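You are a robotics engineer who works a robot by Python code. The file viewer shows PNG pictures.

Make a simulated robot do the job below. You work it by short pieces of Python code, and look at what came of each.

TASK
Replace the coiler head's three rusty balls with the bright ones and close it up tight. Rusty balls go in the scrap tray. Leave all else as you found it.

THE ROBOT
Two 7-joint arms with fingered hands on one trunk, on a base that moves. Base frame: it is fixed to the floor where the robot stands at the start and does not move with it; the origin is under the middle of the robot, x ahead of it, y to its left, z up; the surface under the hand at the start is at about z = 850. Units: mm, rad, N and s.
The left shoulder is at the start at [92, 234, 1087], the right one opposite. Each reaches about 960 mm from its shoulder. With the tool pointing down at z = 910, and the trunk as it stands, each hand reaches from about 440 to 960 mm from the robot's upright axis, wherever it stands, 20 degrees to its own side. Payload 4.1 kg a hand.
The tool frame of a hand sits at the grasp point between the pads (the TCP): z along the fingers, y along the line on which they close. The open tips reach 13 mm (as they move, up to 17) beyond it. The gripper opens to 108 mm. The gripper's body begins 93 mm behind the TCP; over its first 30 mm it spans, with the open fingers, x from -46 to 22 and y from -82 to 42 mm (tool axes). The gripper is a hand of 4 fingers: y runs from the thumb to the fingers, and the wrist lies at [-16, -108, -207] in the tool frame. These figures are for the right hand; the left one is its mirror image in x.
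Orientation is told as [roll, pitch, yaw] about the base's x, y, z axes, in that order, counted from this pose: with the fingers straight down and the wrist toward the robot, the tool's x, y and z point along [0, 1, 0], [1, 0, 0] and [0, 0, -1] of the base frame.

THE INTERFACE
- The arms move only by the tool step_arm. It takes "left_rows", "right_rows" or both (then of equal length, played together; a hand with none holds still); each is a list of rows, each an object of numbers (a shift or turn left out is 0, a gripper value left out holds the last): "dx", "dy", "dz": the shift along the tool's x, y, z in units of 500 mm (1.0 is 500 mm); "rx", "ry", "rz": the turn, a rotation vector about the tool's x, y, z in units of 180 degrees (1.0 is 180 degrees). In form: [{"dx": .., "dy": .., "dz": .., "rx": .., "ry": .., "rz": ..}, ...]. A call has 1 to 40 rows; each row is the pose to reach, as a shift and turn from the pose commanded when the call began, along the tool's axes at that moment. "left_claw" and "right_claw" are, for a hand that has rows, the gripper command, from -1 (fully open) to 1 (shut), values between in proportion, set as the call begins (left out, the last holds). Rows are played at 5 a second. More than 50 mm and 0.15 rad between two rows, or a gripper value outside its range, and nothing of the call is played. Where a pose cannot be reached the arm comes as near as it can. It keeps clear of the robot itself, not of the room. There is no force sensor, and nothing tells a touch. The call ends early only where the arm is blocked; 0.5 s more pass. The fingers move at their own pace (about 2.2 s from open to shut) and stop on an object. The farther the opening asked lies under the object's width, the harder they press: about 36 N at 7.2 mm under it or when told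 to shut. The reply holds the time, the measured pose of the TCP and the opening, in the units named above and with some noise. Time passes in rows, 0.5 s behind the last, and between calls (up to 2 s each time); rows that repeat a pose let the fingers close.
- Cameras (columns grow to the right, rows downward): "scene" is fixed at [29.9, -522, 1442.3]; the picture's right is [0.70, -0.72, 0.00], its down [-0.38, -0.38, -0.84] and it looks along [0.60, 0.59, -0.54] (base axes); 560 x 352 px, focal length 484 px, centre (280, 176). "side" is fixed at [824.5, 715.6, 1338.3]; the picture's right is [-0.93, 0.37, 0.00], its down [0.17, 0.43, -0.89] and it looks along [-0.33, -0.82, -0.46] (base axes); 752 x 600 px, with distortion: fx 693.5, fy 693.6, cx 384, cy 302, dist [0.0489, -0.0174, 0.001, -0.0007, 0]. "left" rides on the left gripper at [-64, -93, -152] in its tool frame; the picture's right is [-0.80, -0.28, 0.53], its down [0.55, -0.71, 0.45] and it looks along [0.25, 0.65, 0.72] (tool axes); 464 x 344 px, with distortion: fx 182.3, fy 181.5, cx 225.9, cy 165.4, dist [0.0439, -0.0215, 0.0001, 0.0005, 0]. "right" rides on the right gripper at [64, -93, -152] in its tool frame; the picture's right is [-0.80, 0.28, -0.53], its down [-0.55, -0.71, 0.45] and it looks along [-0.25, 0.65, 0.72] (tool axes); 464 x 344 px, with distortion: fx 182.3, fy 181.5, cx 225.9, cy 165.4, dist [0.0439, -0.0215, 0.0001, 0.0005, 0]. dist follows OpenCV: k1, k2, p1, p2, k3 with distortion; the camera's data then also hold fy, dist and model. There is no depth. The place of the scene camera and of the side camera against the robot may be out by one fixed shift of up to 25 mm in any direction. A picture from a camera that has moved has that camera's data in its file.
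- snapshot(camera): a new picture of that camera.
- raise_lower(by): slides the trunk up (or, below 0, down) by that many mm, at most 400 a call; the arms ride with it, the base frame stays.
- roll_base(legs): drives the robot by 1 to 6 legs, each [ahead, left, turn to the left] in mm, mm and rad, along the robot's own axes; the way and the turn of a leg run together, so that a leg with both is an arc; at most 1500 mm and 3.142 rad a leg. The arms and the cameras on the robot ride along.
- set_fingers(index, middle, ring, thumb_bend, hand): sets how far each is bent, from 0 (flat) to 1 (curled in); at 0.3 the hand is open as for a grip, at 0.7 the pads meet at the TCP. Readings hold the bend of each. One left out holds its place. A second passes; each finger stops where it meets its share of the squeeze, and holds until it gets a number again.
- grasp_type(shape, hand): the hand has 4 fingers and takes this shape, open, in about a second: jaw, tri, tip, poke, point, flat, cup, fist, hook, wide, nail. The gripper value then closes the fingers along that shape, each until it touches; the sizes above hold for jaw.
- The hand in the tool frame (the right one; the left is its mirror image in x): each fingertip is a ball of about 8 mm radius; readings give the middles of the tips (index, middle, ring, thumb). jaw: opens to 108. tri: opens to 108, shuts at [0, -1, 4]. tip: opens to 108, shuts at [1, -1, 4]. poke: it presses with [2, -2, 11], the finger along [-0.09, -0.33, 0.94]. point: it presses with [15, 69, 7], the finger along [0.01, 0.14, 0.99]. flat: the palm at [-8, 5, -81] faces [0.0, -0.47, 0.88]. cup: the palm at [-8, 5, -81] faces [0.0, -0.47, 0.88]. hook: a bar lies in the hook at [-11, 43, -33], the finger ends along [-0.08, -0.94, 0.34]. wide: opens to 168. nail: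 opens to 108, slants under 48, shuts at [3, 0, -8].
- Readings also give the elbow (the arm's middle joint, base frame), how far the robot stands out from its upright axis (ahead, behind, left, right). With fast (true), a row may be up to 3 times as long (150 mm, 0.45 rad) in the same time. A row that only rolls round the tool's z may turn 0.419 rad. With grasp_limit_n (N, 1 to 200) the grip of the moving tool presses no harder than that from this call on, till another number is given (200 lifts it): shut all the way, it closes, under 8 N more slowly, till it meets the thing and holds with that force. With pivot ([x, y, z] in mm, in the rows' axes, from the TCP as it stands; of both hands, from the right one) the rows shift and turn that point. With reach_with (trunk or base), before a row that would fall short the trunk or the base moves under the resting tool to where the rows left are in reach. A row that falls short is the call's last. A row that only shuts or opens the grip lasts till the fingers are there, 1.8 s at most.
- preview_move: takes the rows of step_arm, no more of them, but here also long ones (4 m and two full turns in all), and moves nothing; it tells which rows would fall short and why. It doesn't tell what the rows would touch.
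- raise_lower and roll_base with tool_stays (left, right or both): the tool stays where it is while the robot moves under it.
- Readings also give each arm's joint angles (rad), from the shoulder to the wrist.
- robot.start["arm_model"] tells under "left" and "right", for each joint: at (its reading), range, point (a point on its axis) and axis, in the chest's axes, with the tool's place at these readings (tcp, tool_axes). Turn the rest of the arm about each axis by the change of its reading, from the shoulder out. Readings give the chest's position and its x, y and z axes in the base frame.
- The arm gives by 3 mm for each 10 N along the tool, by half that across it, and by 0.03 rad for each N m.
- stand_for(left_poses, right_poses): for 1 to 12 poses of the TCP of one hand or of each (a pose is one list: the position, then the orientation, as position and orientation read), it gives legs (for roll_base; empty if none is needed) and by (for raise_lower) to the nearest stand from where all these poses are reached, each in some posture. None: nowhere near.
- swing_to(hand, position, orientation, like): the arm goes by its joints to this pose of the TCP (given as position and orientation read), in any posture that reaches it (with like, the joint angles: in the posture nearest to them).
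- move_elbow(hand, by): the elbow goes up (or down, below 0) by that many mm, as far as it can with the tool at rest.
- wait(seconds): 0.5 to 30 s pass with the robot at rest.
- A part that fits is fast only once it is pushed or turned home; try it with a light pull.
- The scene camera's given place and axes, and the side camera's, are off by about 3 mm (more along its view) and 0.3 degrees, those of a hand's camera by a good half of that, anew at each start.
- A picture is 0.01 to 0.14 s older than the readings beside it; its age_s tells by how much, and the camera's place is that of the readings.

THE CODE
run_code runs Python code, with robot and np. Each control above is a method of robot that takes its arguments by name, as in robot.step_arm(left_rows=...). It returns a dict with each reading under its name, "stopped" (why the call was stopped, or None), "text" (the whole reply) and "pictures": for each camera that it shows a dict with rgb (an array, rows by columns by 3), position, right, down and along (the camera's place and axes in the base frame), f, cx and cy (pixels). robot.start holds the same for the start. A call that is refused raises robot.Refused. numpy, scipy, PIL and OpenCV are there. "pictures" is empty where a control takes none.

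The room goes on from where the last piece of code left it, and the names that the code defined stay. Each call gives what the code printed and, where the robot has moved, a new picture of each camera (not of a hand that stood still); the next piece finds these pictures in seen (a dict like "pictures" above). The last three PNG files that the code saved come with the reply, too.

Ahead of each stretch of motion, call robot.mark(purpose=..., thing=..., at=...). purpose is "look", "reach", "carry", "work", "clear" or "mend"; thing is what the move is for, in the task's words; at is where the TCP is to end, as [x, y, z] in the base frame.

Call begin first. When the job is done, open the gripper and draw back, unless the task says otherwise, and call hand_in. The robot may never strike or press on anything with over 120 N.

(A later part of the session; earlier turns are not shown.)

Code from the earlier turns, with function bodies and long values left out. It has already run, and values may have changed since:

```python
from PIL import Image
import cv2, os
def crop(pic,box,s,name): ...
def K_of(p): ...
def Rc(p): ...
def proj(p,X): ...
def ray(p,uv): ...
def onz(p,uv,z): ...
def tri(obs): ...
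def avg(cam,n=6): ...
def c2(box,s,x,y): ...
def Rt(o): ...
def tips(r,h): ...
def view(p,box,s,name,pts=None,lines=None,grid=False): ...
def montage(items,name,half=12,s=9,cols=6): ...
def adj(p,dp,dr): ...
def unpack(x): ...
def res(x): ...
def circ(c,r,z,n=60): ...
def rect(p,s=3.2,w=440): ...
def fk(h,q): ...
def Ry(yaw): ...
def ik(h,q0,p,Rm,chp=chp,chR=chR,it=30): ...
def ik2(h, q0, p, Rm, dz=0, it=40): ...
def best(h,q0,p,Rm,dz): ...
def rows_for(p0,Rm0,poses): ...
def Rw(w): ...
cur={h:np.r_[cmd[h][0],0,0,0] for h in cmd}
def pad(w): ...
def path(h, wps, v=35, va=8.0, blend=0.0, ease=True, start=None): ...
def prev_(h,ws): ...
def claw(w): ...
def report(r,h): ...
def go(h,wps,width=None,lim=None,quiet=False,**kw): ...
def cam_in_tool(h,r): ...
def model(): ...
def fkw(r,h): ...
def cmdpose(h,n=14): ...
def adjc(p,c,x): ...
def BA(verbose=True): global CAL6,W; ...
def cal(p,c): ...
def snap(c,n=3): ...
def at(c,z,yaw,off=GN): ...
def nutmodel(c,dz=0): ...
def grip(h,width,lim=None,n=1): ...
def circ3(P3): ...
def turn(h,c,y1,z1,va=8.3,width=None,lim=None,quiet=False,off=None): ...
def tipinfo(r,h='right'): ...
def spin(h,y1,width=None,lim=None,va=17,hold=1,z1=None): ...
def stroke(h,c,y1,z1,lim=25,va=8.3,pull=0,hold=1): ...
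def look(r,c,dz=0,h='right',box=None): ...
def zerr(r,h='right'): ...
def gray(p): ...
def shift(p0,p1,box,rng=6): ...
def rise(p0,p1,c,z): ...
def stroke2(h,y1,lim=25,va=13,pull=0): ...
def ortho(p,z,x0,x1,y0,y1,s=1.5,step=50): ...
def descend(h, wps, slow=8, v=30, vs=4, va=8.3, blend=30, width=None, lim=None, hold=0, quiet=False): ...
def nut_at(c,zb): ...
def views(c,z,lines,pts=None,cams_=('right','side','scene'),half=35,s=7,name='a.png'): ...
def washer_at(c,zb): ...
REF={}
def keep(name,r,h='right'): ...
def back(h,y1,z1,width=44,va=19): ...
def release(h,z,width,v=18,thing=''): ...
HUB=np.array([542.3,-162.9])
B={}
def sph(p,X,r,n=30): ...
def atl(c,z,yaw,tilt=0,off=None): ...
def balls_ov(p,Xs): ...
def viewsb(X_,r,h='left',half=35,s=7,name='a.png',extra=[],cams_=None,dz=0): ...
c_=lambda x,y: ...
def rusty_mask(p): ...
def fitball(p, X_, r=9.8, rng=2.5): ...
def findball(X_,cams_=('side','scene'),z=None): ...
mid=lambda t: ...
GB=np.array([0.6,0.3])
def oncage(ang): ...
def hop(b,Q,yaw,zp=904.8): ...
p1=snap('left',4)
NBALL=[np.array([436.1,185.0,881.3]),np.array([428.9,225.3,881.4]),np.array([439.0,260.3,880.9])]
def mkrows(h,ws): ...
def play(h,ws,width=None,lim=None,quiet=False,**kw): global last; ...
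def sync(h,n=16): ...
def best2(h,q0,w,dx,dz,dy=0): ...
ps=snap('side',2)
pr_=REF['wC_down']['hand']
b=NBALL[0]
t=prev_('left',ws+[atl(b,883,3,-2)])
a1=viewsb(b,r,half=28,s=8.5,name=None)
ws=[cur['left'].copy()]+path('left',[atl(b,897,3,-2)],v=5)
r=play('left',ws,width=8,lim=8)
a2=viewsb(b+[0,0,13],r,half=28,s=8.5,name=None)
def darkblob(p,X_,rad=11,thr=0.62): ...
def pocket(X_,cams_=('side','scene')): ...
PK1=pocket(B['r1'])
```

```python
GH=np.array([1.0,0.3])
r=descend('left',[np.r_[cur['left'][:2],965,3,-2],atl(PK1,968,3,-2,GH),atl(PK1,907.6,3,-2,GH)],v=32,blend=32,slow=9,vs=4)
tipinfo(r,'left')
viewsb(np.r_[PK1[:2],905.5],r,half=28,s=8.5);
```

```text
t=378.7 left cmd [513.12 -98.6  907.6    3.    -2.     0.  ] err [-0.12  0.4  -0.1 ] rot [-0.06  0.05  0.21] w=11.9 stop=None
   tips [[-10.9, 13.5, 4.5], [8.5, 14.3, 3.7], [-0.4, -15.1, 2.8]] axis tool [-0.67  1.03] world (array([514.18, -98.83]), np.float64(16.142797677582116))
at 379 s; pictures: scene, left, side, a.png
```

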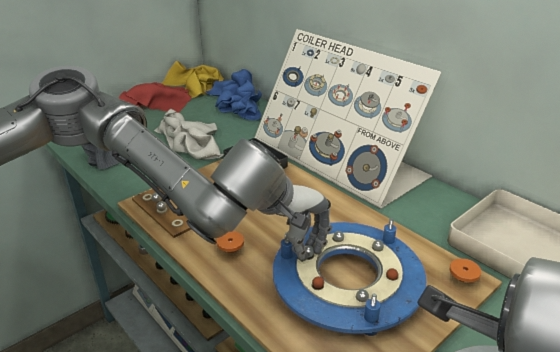

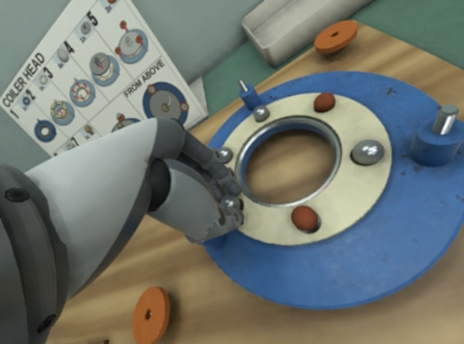

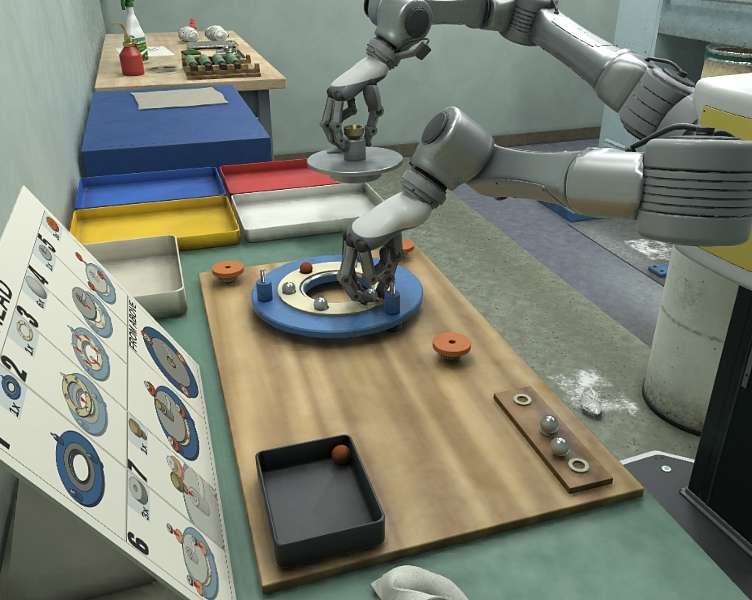

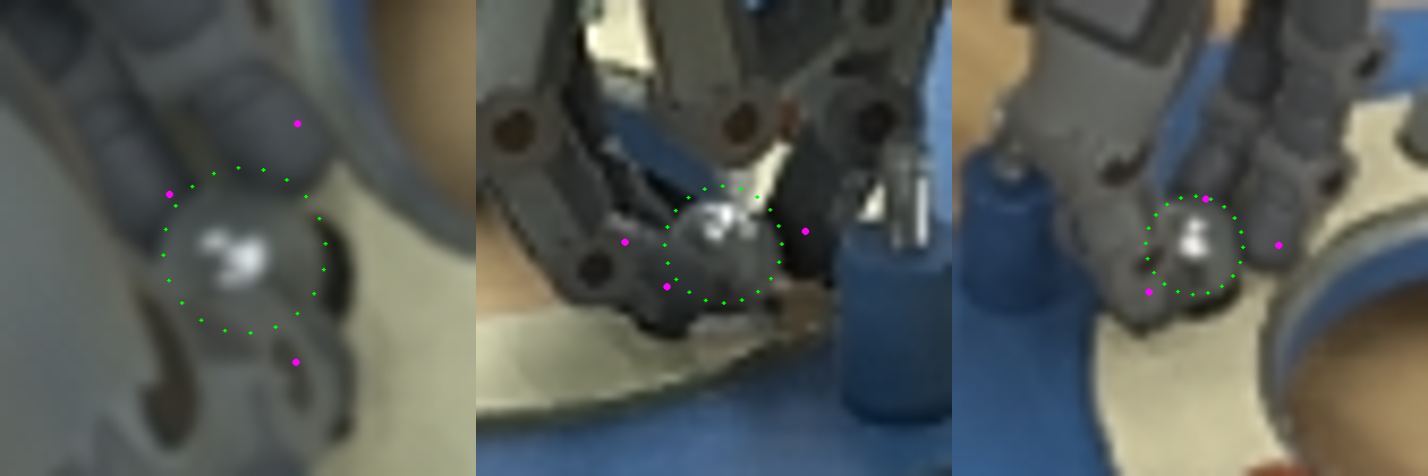

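```python
r=release('left',928,30,v=12,thing='first bright ball')
a1=viewsb(np.r_[PK1[:2],899.6],r,half=28,s=8.5,name=None)
print(findball(B['r2'],('left','scene'),899.6),B['r2'])
a2=viewsb(B['r2'],r,half=28,s=8.5,name=None)
Image.fromarray(np.vstack([a1,a2])).save('a.png')
```

```text
[array([ 471.97, -153.93,  899.6 ]), array([ 470.62, -156.28,  899.6 ])] [ 472.69 -155.    899.99]
at 381 s; pictures: scene, left, side, a.png
```

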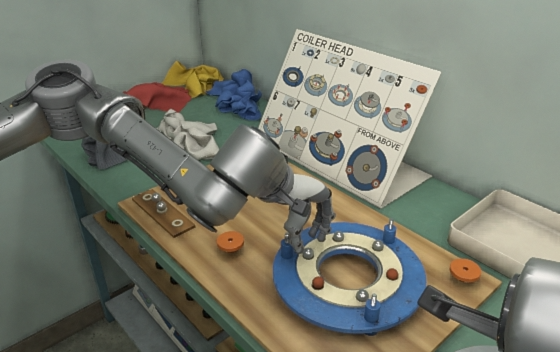

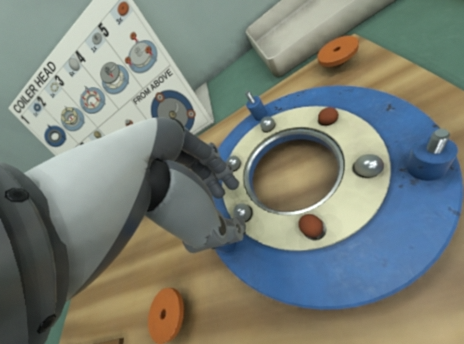

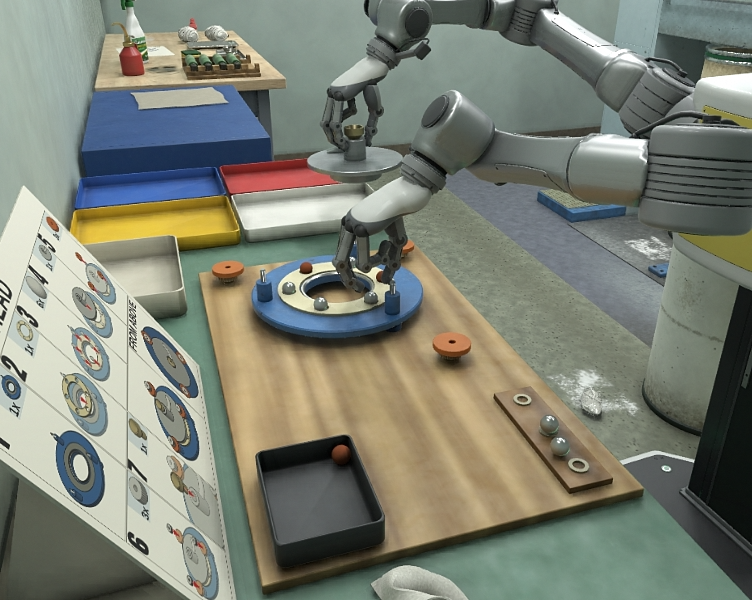

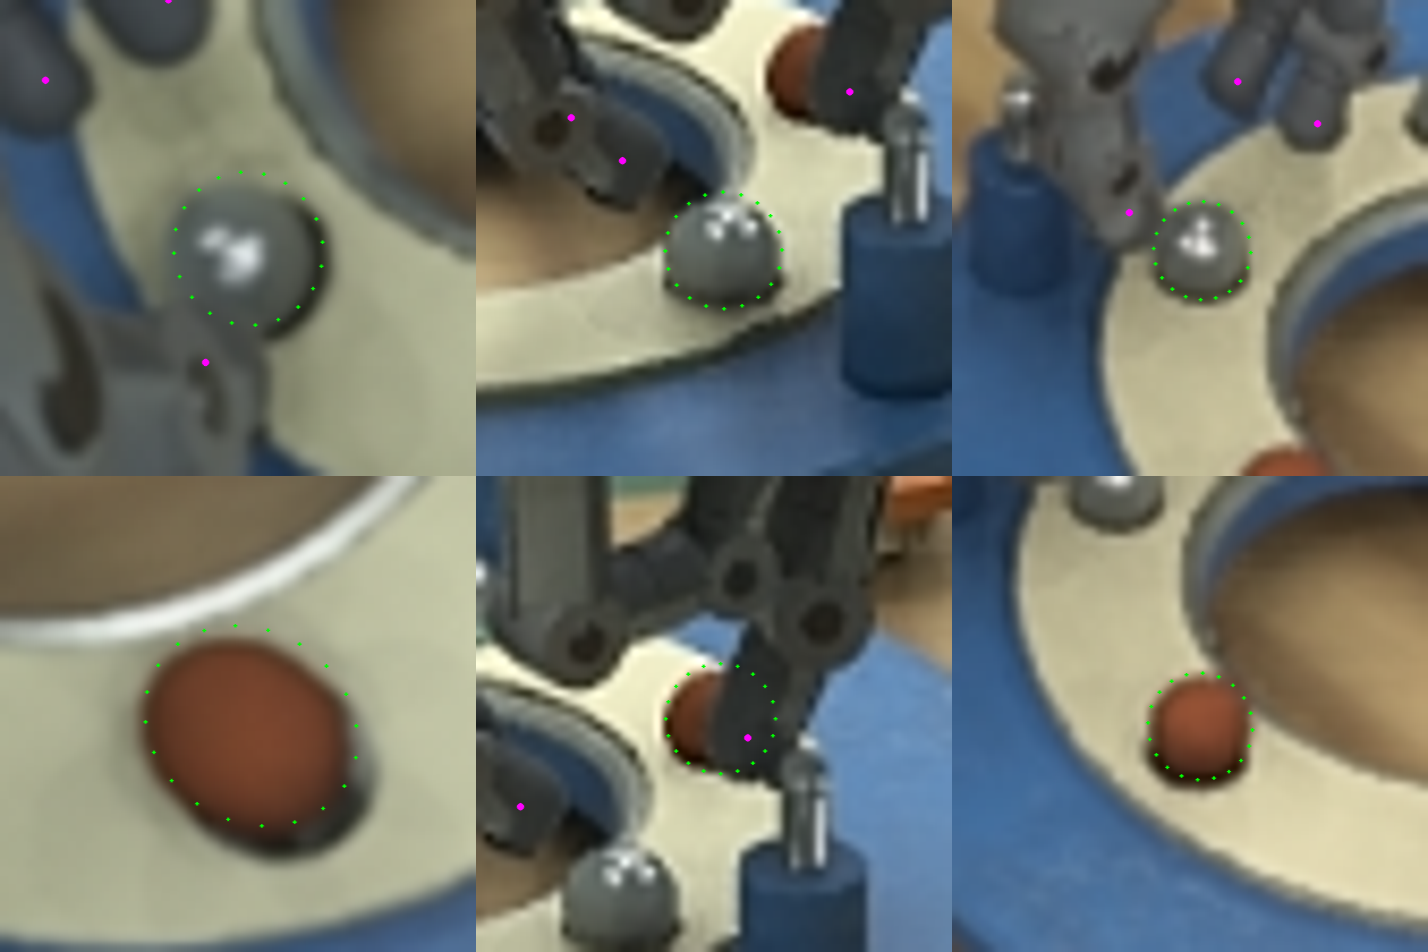

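```python
b=np.array([472.5,-154.9,899.6])
robot.mark(purpose='reach',thing='second rusty ball',at=[472.5,-155.,906.])
r=descend('left',[np.r_[cur['left'][:2],934,3,-2],atl(b,932,-6,-2),atl(b,906.0,-6,-2)],v=20,blend=12,slow=6,vs=4,width=28)
r=grip('left',0,lim=5); tipinfo(r,'left')
a1=viewsb(b,r,half=28,s=8.5,dz=3)
```

```text
t=383.1 left cmd [ 471.9  -155.44  906.     -6.     -2.      0.  ] err [-0.6  -1.26 -0.6 ] rot [ 0.25  0.2  -0.01] w=28.7 stop=None
t=384.4 left cmd [ 471.9  -155.44  906.     -6.     -2.      0.  ] err [-0.7  -1.26 -0.2 ] rot [ 0.25  0.2  -0.01] w=13.0 stop=None
   tips [[-10.2, 11.3, 4.0], [8.3, 14.0, 3.7], [0.5, -14.9, 2.8]] axis tool [0.82 0.52] world (array([ 471.9 , -155.94]), np.float64(15.426918269003929))
at 384 s; pictures: scene, left, side, a.png
```

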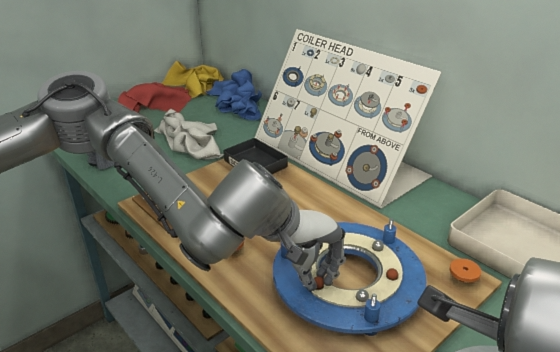

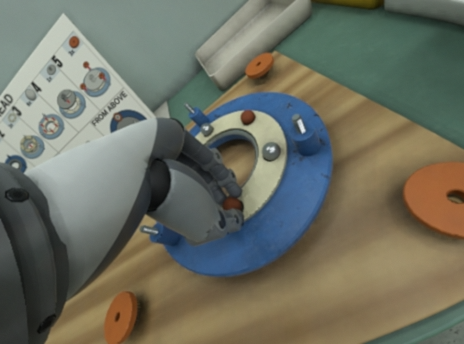

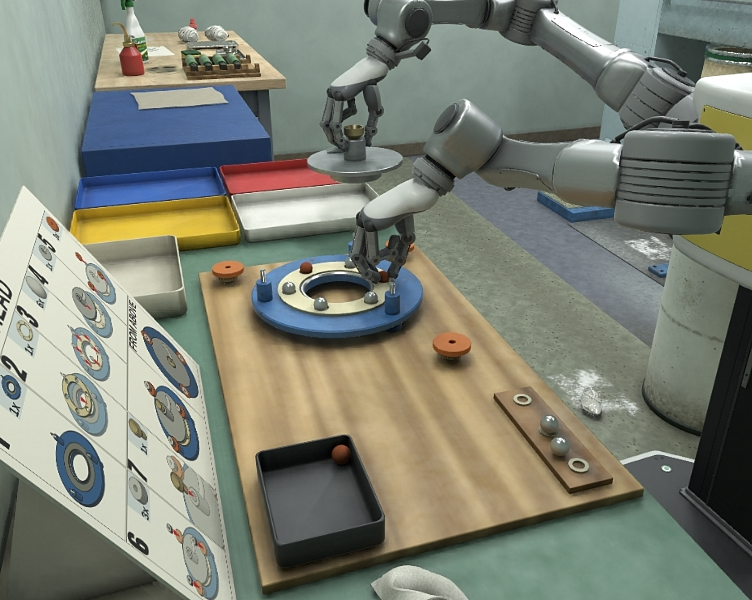

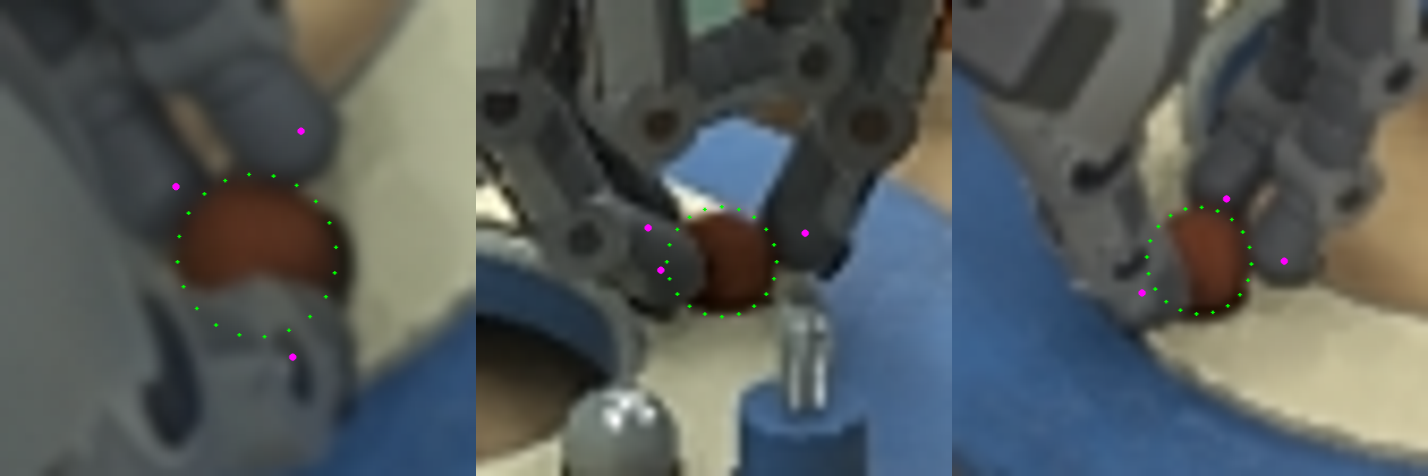

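```python
r=grip('left',0,lim=5); tipinfo(r,'left')
a1=viewsb(b,r,half=28,s=8.5,dz=3)
```

```text
t=385.1 left cmd [ 471.9  -155.44  906.     -6.     -2.      0.  ] err [-0.6  -1.26 -0.3 ] rot [ 0.25  0.2  -0.01] w=13.7 stop=None
   tips [[-9.4, 12.2, 3.8], [8.3, 14.0, 3.7], [0.5, -14.9, 2.8]] axis tool [0.73 0.54] world (array([ 472.02, -156.03]), np.float64(15.449851889070146))
at 385 s; pictures: scene, side, a.png
```

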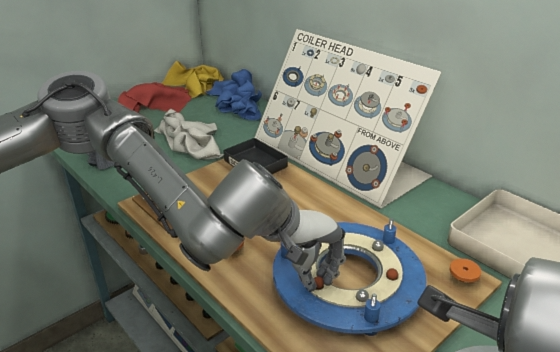

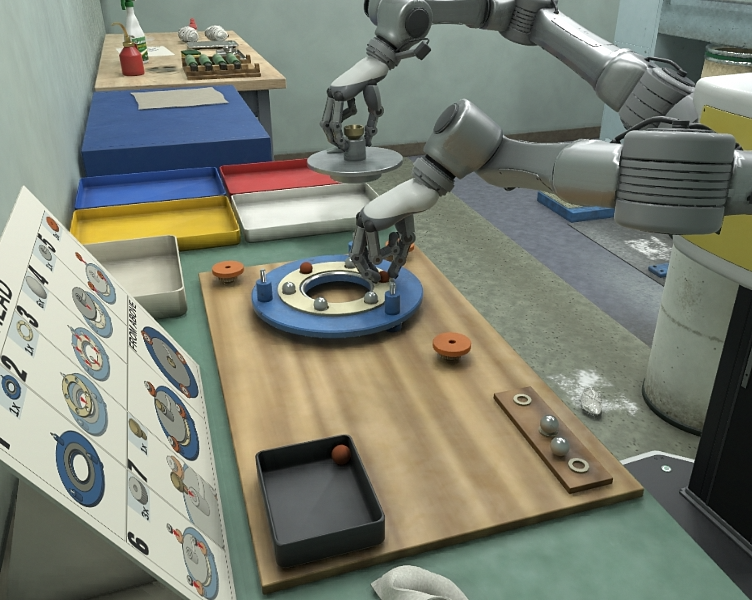

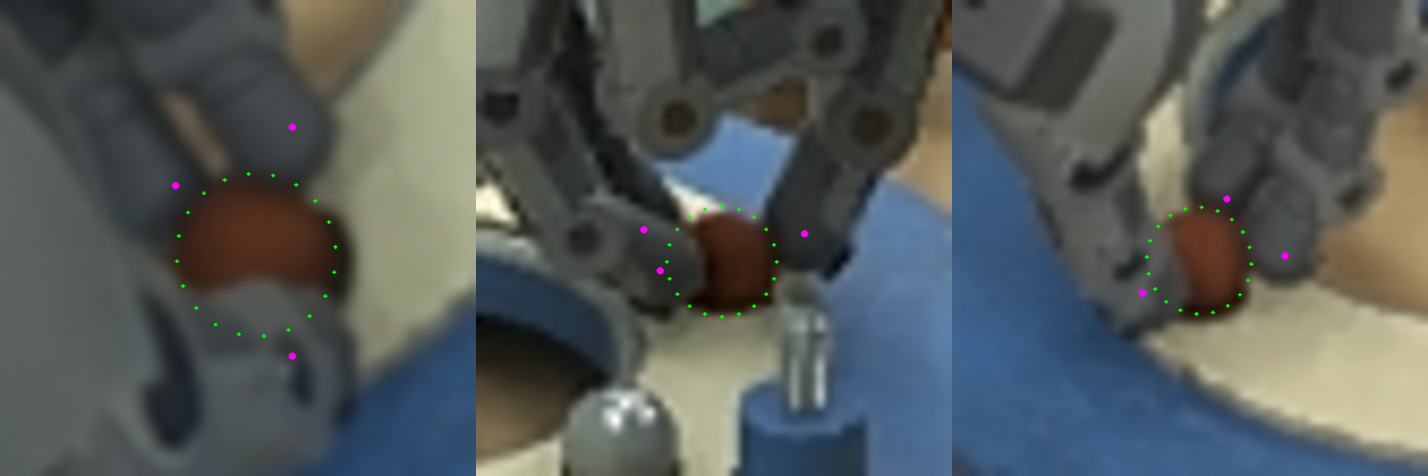

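```python
def hop(b,Q,yaw,zp=904.8):
    mid=lambda t:b+(Q-b)*t
    return [atl(b,915,yaw,-2),atl(mid(.2),921.5,yaw,-2),atl(mid(.9),921,yaw,-2),atl(Q,914,yaw,-2),atl(Q,908.5,yaw,-2),atl(Q,906,yaw,-2),atl(Q,zp,yaw,-2),atl(Q,zp,yaw,-2)]
Q=oncage(194)
robot.mark(purpose='work',thing='second rusty ball (get the tips under its equator)',at=[float(Q[0]),float(Q[1]),905.])
r=play('left',hop(b,Q,-6),lim=4); tipinfo(r,'left')
viewsb(Q,r,half=28,s=8.5);
```

```text
t=387.2 left cmd [ 472.82 -180.74  904.8    -6.     -2.      0.  ] err [-0.32 -0.56  0.8 ] rot [0.06 0.05 0.16] w=14.7 stop=None
   tips [[-9.4, 10.8, 4.4], [10.4, 14.3, 4.2], [0.5, -14.9, 2.8]] axis tool [2.6  0.67] world (array([ 473.55, -178.79]), np.float64(15.721683982446507))
at 387 s; pictures: scene, left, side, a.png
```

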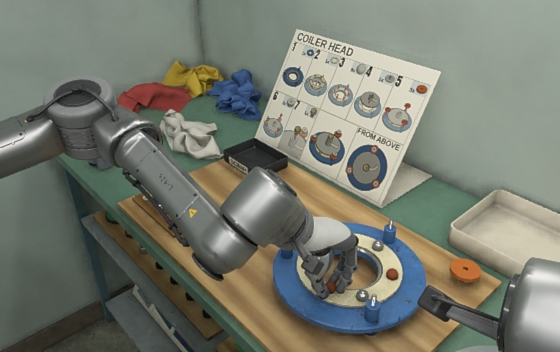

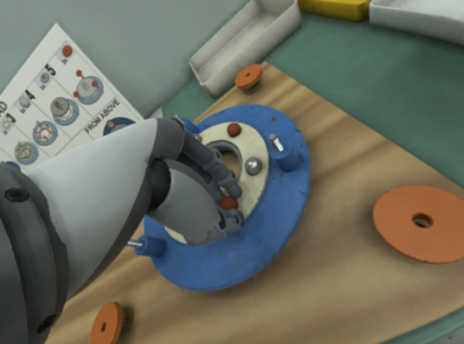

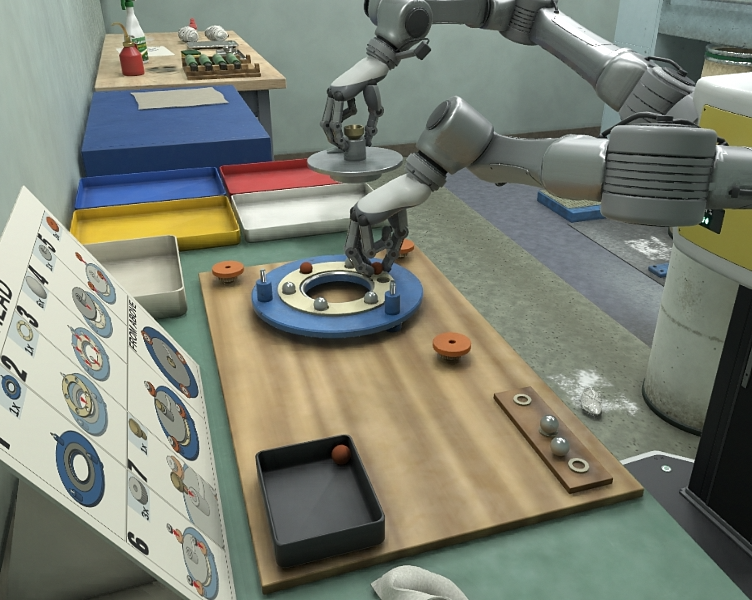

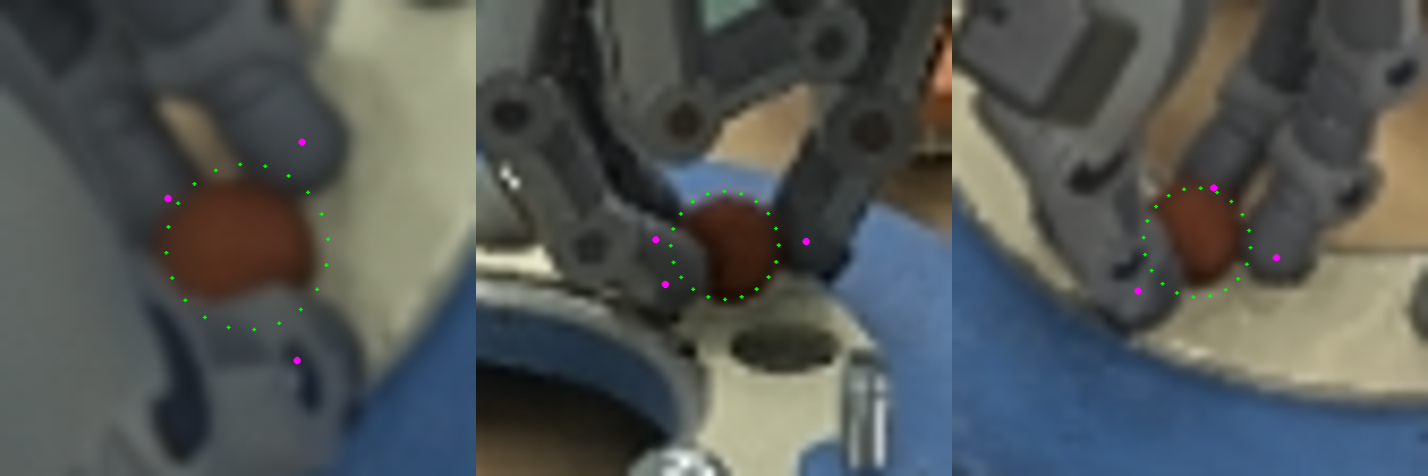

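```python
def ballpx(p):
    m=rusty_mask(p)[188:220,214:248]; ys,xs=np.mgrid[188:220,214:248]; return np.round([(m*xs).sum()/m.sum(),(m*ys).sum()/m.sum(),m.sum()],1)
print('ref nest',ballpx(p1),'now',ballpx(snap('left')))
robot.mark(purpose='carry',thing='second rusty ball',at=[692.,255.,884.])
ws=[cur['left'].copy()]+path('left',[atl(Q,919,-6,-2)],v=5)
r=play('left',ws,width=8,lim=8); tipinfo(r,'left')
print('now',ballpx(snap('left')))
viewsb(Q+[0,0,14],r,half=28,s=8.5);
```

```text
ref nest [228.5 201.9 182.3] now [228.1 202.7 188.3]
t=388.9 left cmd [ 472. -180.  919.   -6.   -2.    0.] err [0.2 1.2 1.2] rot [0.06 0.05 0.16] w=13.6 stop=None
   tips [[-9.2, 11.0, 4.8], [10.4, 14.3, 4.2], [-0.2, -13.8, 1.7]] axis tool [2.52 1.22] world (array([ 473.77, -176.42]), np.float64(15.299230001939902))
now [228.1 202.2 173.4]
at 389 s; pictures: scene, left, side, a.png
```

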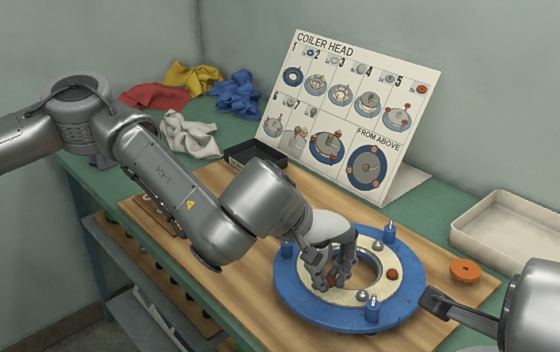

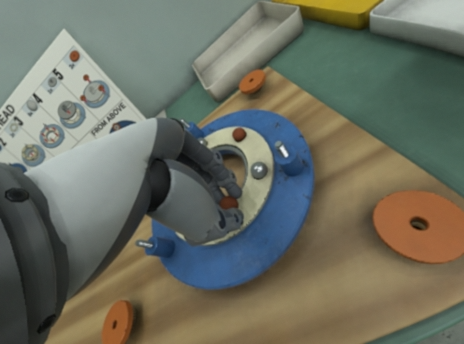

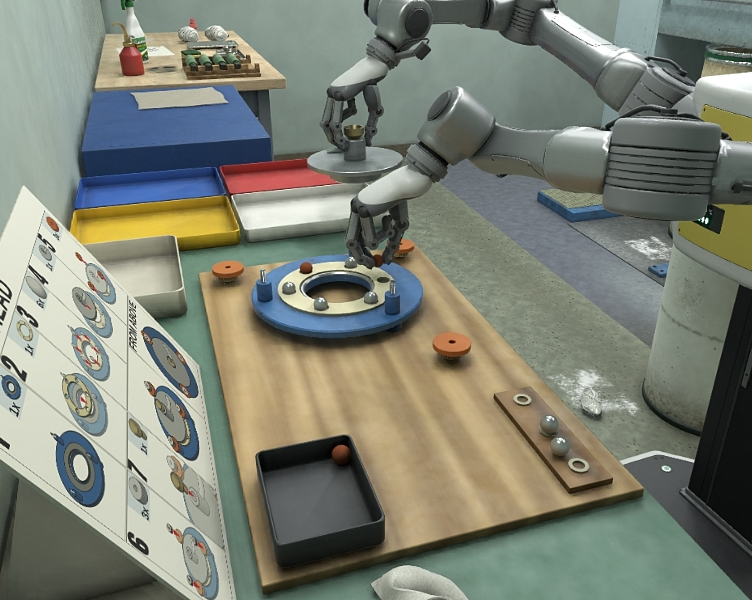

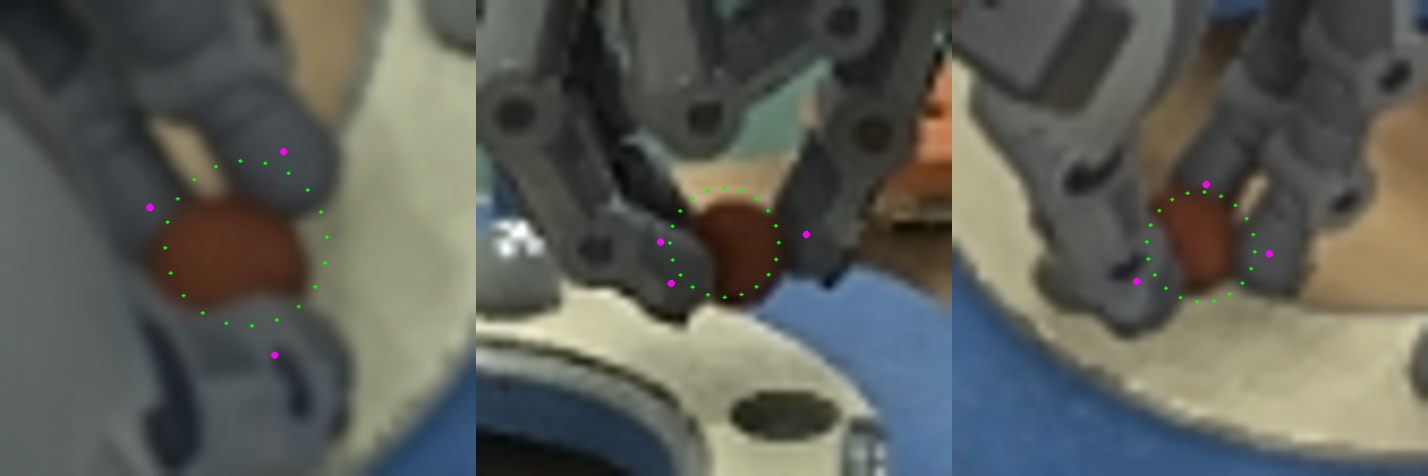

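```python
s=np.array([690.,252.])
r=descend('left',[np.r_[cur['left'][:2],968,-6,-2],atl(s,960,-3,-2),atl(s,883.5,-3,-2)],v=32,blend=35,slow=6,vs=4)
tipinfo(r,'left'); print(ballpx(snap('left',1)))
a1=viewsb(np.r_[s,881],r,half=45,s=5.3,name=None)
assert ballpx(snap('left',1))[2]>60
r=release('left',912,24,v=15,thing='second rusty ball')
b=NBALL[1]
robot.mark(purpose='reach',thing='second bright ball',at=[429.,225.,884.])
ws=path('left',[np.r_[cur['left'][:2],940,-3,-2],atl(b,940,-3,-2),atl(b,905,-3,-2)],v=36,blend=30)
t=prev_('left',ws+[atl(b,883,-3,-2)]); print(t); assert 'every row' in t
r=play('left',ws,width=30)
a2=viewsb(b,r,half=45,s=5.3,dz=10,extra=[NBALL[2]],name=None)
Image.fromarray(np.vstack([a1,a2])).save('a.png')
```

```text
t=393.8 left cmd [689.43 251.43 883.5   -3.    -2.     0.  ] err [ 0.37  1.17 -0.9 ] rot [-0.24 -0.22 -0.27] w=12.6 stop=None
   tips [[-9.4, 9.9, 4.3], [10.4, 14.3, 4.2], [0.0, -13.6, 2.9]] axis tool [2.92 1.2 ] world (array([691.3 , 255.43]), np.float64(15.098330199324037))
[229.  202.1 200.7]
every row is in reach
t=398.4 left cmd [428. 224. 905.  -3.  -2.   0.] err [ 2.  -0.4  1.3] rot [ 0.18  0.1  -0.2 ] w=30.3 stop=None
at 398 s; pictures: scene, left, side, a.png
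```

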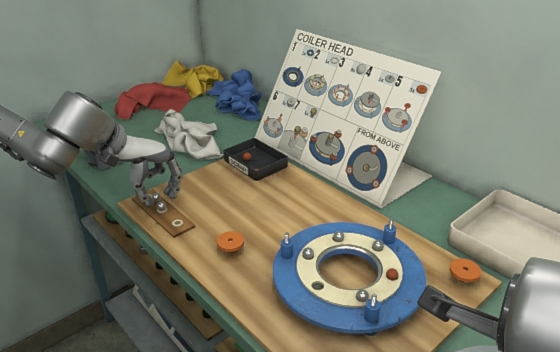

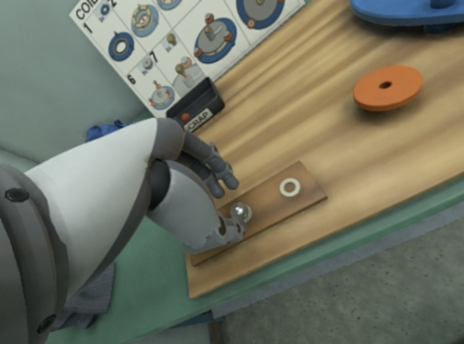

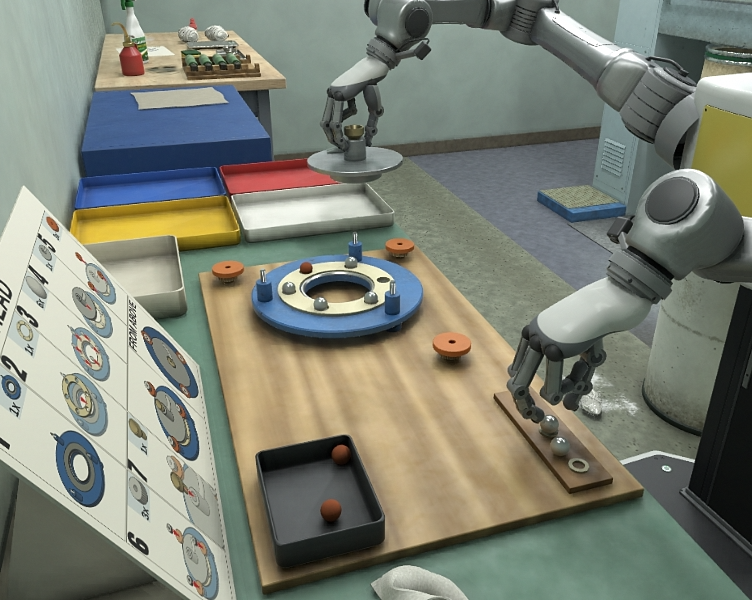

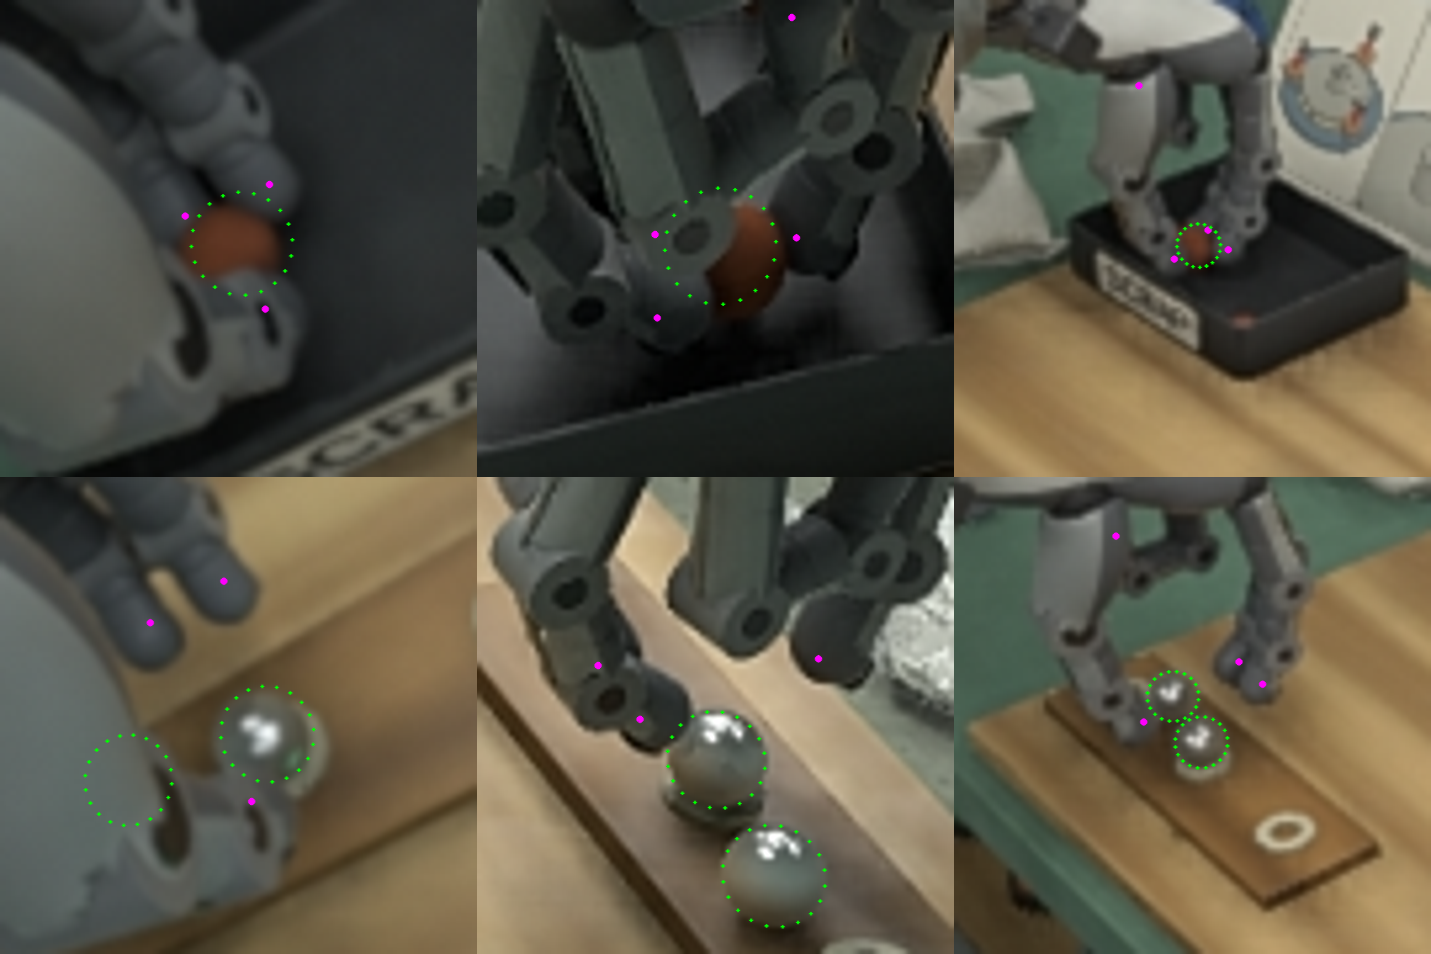

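```python
def atl(c,z,yaw,tilt=0,off=None):
    off=GB if off is None else off
    w=np.array([0,0,z,yaw,tilt,0],float); d=Rw(w)@np.r_[off,7.0]; w[:2]=np.array(c[:2])-d[:2]; return w
PK2=pocket(np.array([471,-155,894.]))
r=go('left',[atl(b,883.6,-3,-2)],v=9)
r=grip('left',0,lim=5); tipinfo(r,'left')
a1=viewsb(b,r,half=28,s=8.5,name=None)
robot.mark(purpose='carry',thing='second bright ball',at=[float(PK2[0]),float(PK2[1]),907.])
ws=[cur['left'].copy()]+path('left',[atl(b,897,-3,-2)],v=5)
r=play('left',ws,width=8,lim=8); tipinfo(r,'left')
a2=viewsb(b+[0,0,13],r,half=28,s=8.5,name=None)
Image.fromarray(np.vstack([a1,a2])).save('a.png')
```

```text
pocket [ 471.47 -155.57  893.9 ] [0.1 0.1] [array([ 471.6 , -155.48,  894.  ]), array([ 471.3 , -155.61,  894.  ])]
t=399.7 left cmd [428.33 224.73 883.6   -3.    -2.     0.  ] err [ 1.07 -0.33  1.1 ] rot [ 0.07  0.16 -0.21] w=30.3 stop=None
t=401.0 left cmd [428.33 224.73 883.6   -3.    -2.     0.  ] err [ 1.27 -0.63  1.4 ] rot [ 0.06  0.11 -0.21] w=13.9 stop=None
   tips [[-9.0, 12.1, 3.5], [9.6, 15.6, 4.4], [0.1, -16.7, 3.1]] axis tool [2.9  0.02] world (array([429.9 , 227.01]), np.float64(16.96550329795825))
t=402.7 left cmd [428.33 224.73 897.    -3.    -2.     0.  ] err [-0.33  0.77  1.2 ] rot [ 0.07  0.16 -0.21] w=11.2 stop=None
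   tips [[-9.8, 11.1, 4.2], [9.4, 14.3, 4.7], [0.5, -16.2, 3.4]] axis tool [ 1.93 -0.07] world (array([428.17, 227.44]), np.float64(16.204897426903997))
at 403 s; pictures: scene, left, side, b.png, a.png
```

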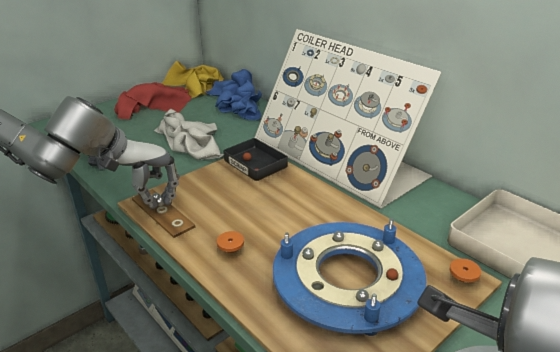

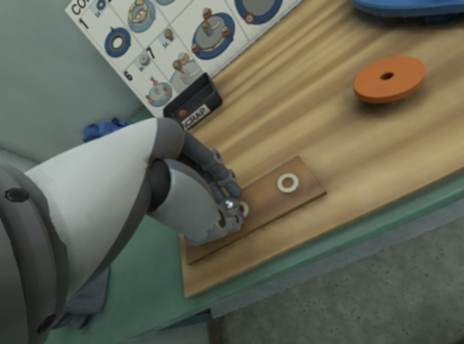

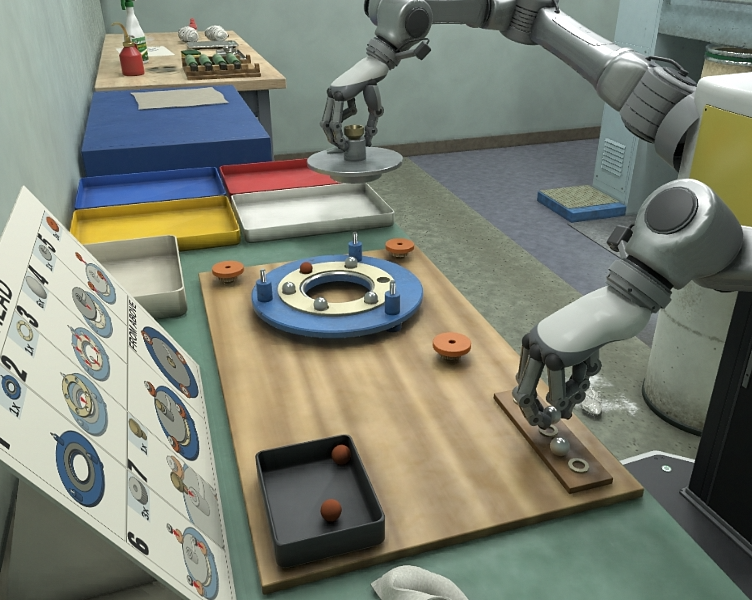

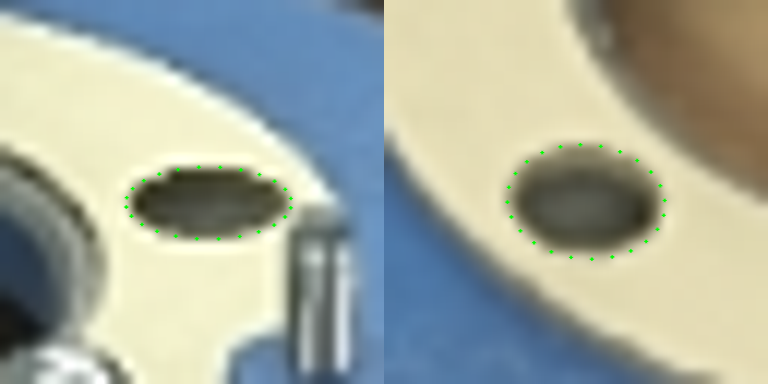

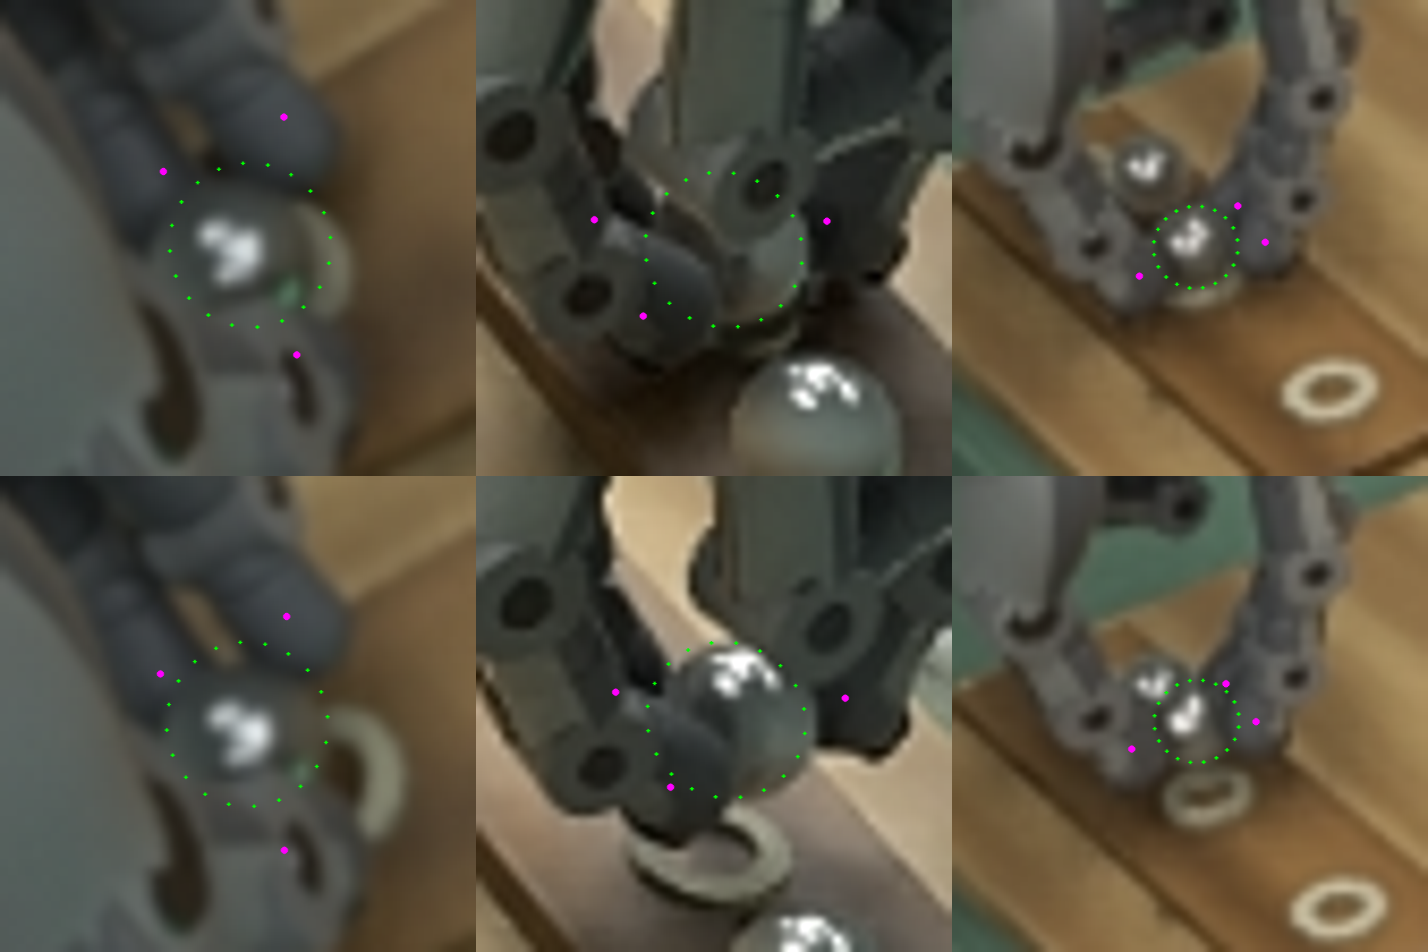

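```python
GH=np.array([1.6,-0.2])
r=descend('left',[np.r_[cur['left'][:2],965,-3,-2],atl(PK2,968,-6,-2,GH),atl(PK2,907.3,-6,-2,GH)],v=38,blend=32,slow=8,vs=4)
tipinfo(r,'left')
viewsb(np.r_[PK2[:2],904],r,half=28,s=8.5);
```

```text
t=406.6 left cmd [ 471.26 -157.16  907.3    -6.     -2.      0.  ] err [0.04 0.16 0.4 ] rot [ 0.01  0.05 -0.02] w=12.6 stop=None
   tips [[-9.5, 11.4, 3.9], [9.6, 14.1, 4.0], [0.5, -16.2, 3.4]] axis tool [ 1.87 -0.09] world (array([ 471.53, -155.15]), np.float64(16.165210860178536))
at 407 s; pictures: scene, left, side, a.png
```

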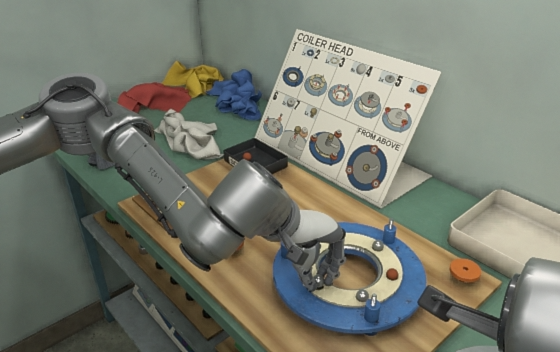

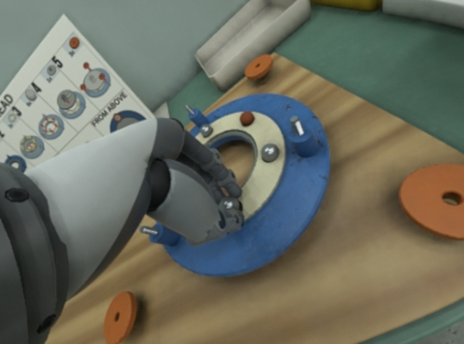

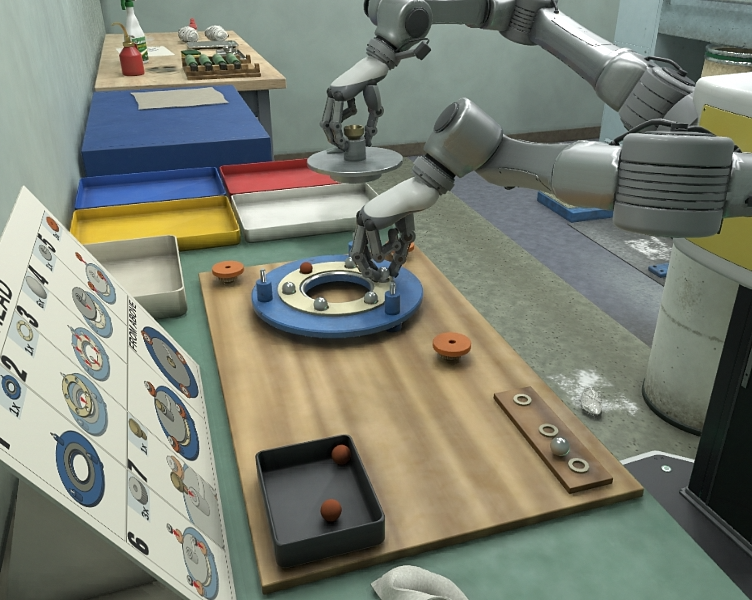

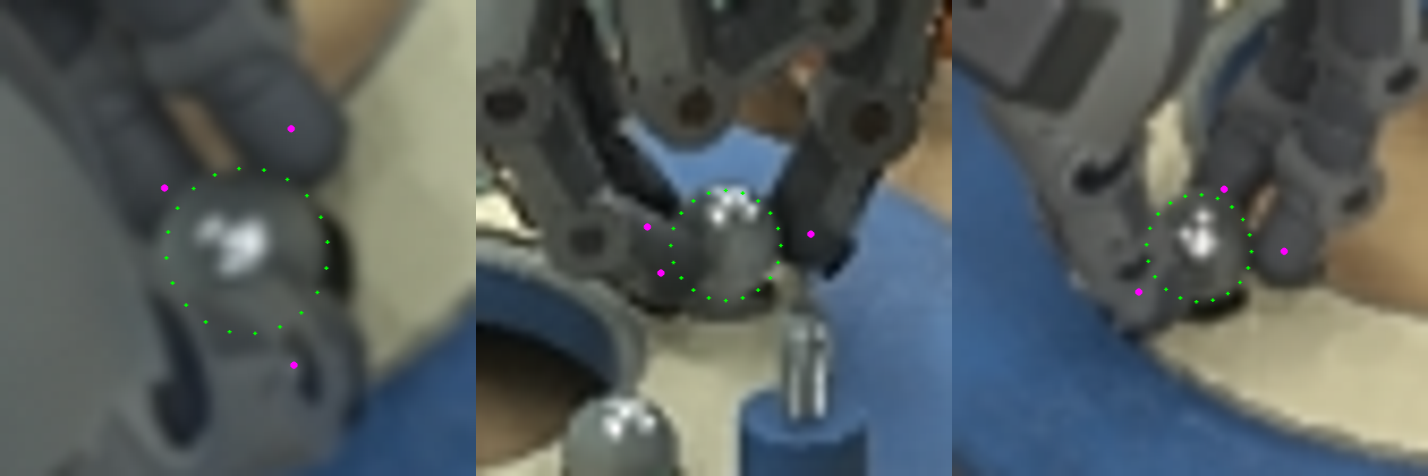

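```python
r=release('left',928,29,v=12,thing='second bright ball')
a1=viewsb(np.r_[PK2[:2],899.6],r,half=28,s=8.5,name=None)
b=B['r3'].copy(); print(findball(b,('left','side','scene'),899.6),b)
GB=np.array([0.9,0.3])
robot.mark(purpose='reach',thing='third rusty ball',at=[571.,-229.,906.])
r=descend('left',[np.r_[cur['left'][:2],936,-6,-2],atl(b,934,-6,-2),atl(b,906.0,-6,-2)],v=25,blend=12,slow=6,vs=4,width=28)
a2=viewsb(b,r,half=28,s=8.5,dz=3,name=None)
r=grip('left',0,lim=5,n=2); tipinfo(r,'left')
a3=viewsb(b,r,half=28,s=8.5,dz=3,name=None)
Image.fromarray(np.vstack([a1,a2,a3])).save('a.png')
```

```text
[array([ 570.33, -227.5 ,  899.6 ]), array([ 571.82, -227.48,  899.6 ]), array([ 570.45, -229.49,  899.6 ])] [ 571.26 -228.7   899.62]
t=411.2 left cmd [ 570.63 -229.54  906.     -6.     -2.      0.  ] err [0.17 0.04 0.7 ] rot [0.02 0.17 0.1 ] w=27.7 stop=None
t=412.9 left cmd [ 570.63 -229.54  906.     -6.     -2.      0.  ] err [0.17 0.14 0.5 ] rot [0.02 0.17 0.1 ] w=10.5 stop=None
   tips [[-9.9, 12.1, 3.9], [9.5, 12.4, 4.5], [-0.7, -15.3, 3.7]] axis tool [-0.01  0.18] world (array([ 571.1 , -229.43]), np.float64(15.491532285852028))
at 413 s; pictures: scene, left, side, a.png
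```

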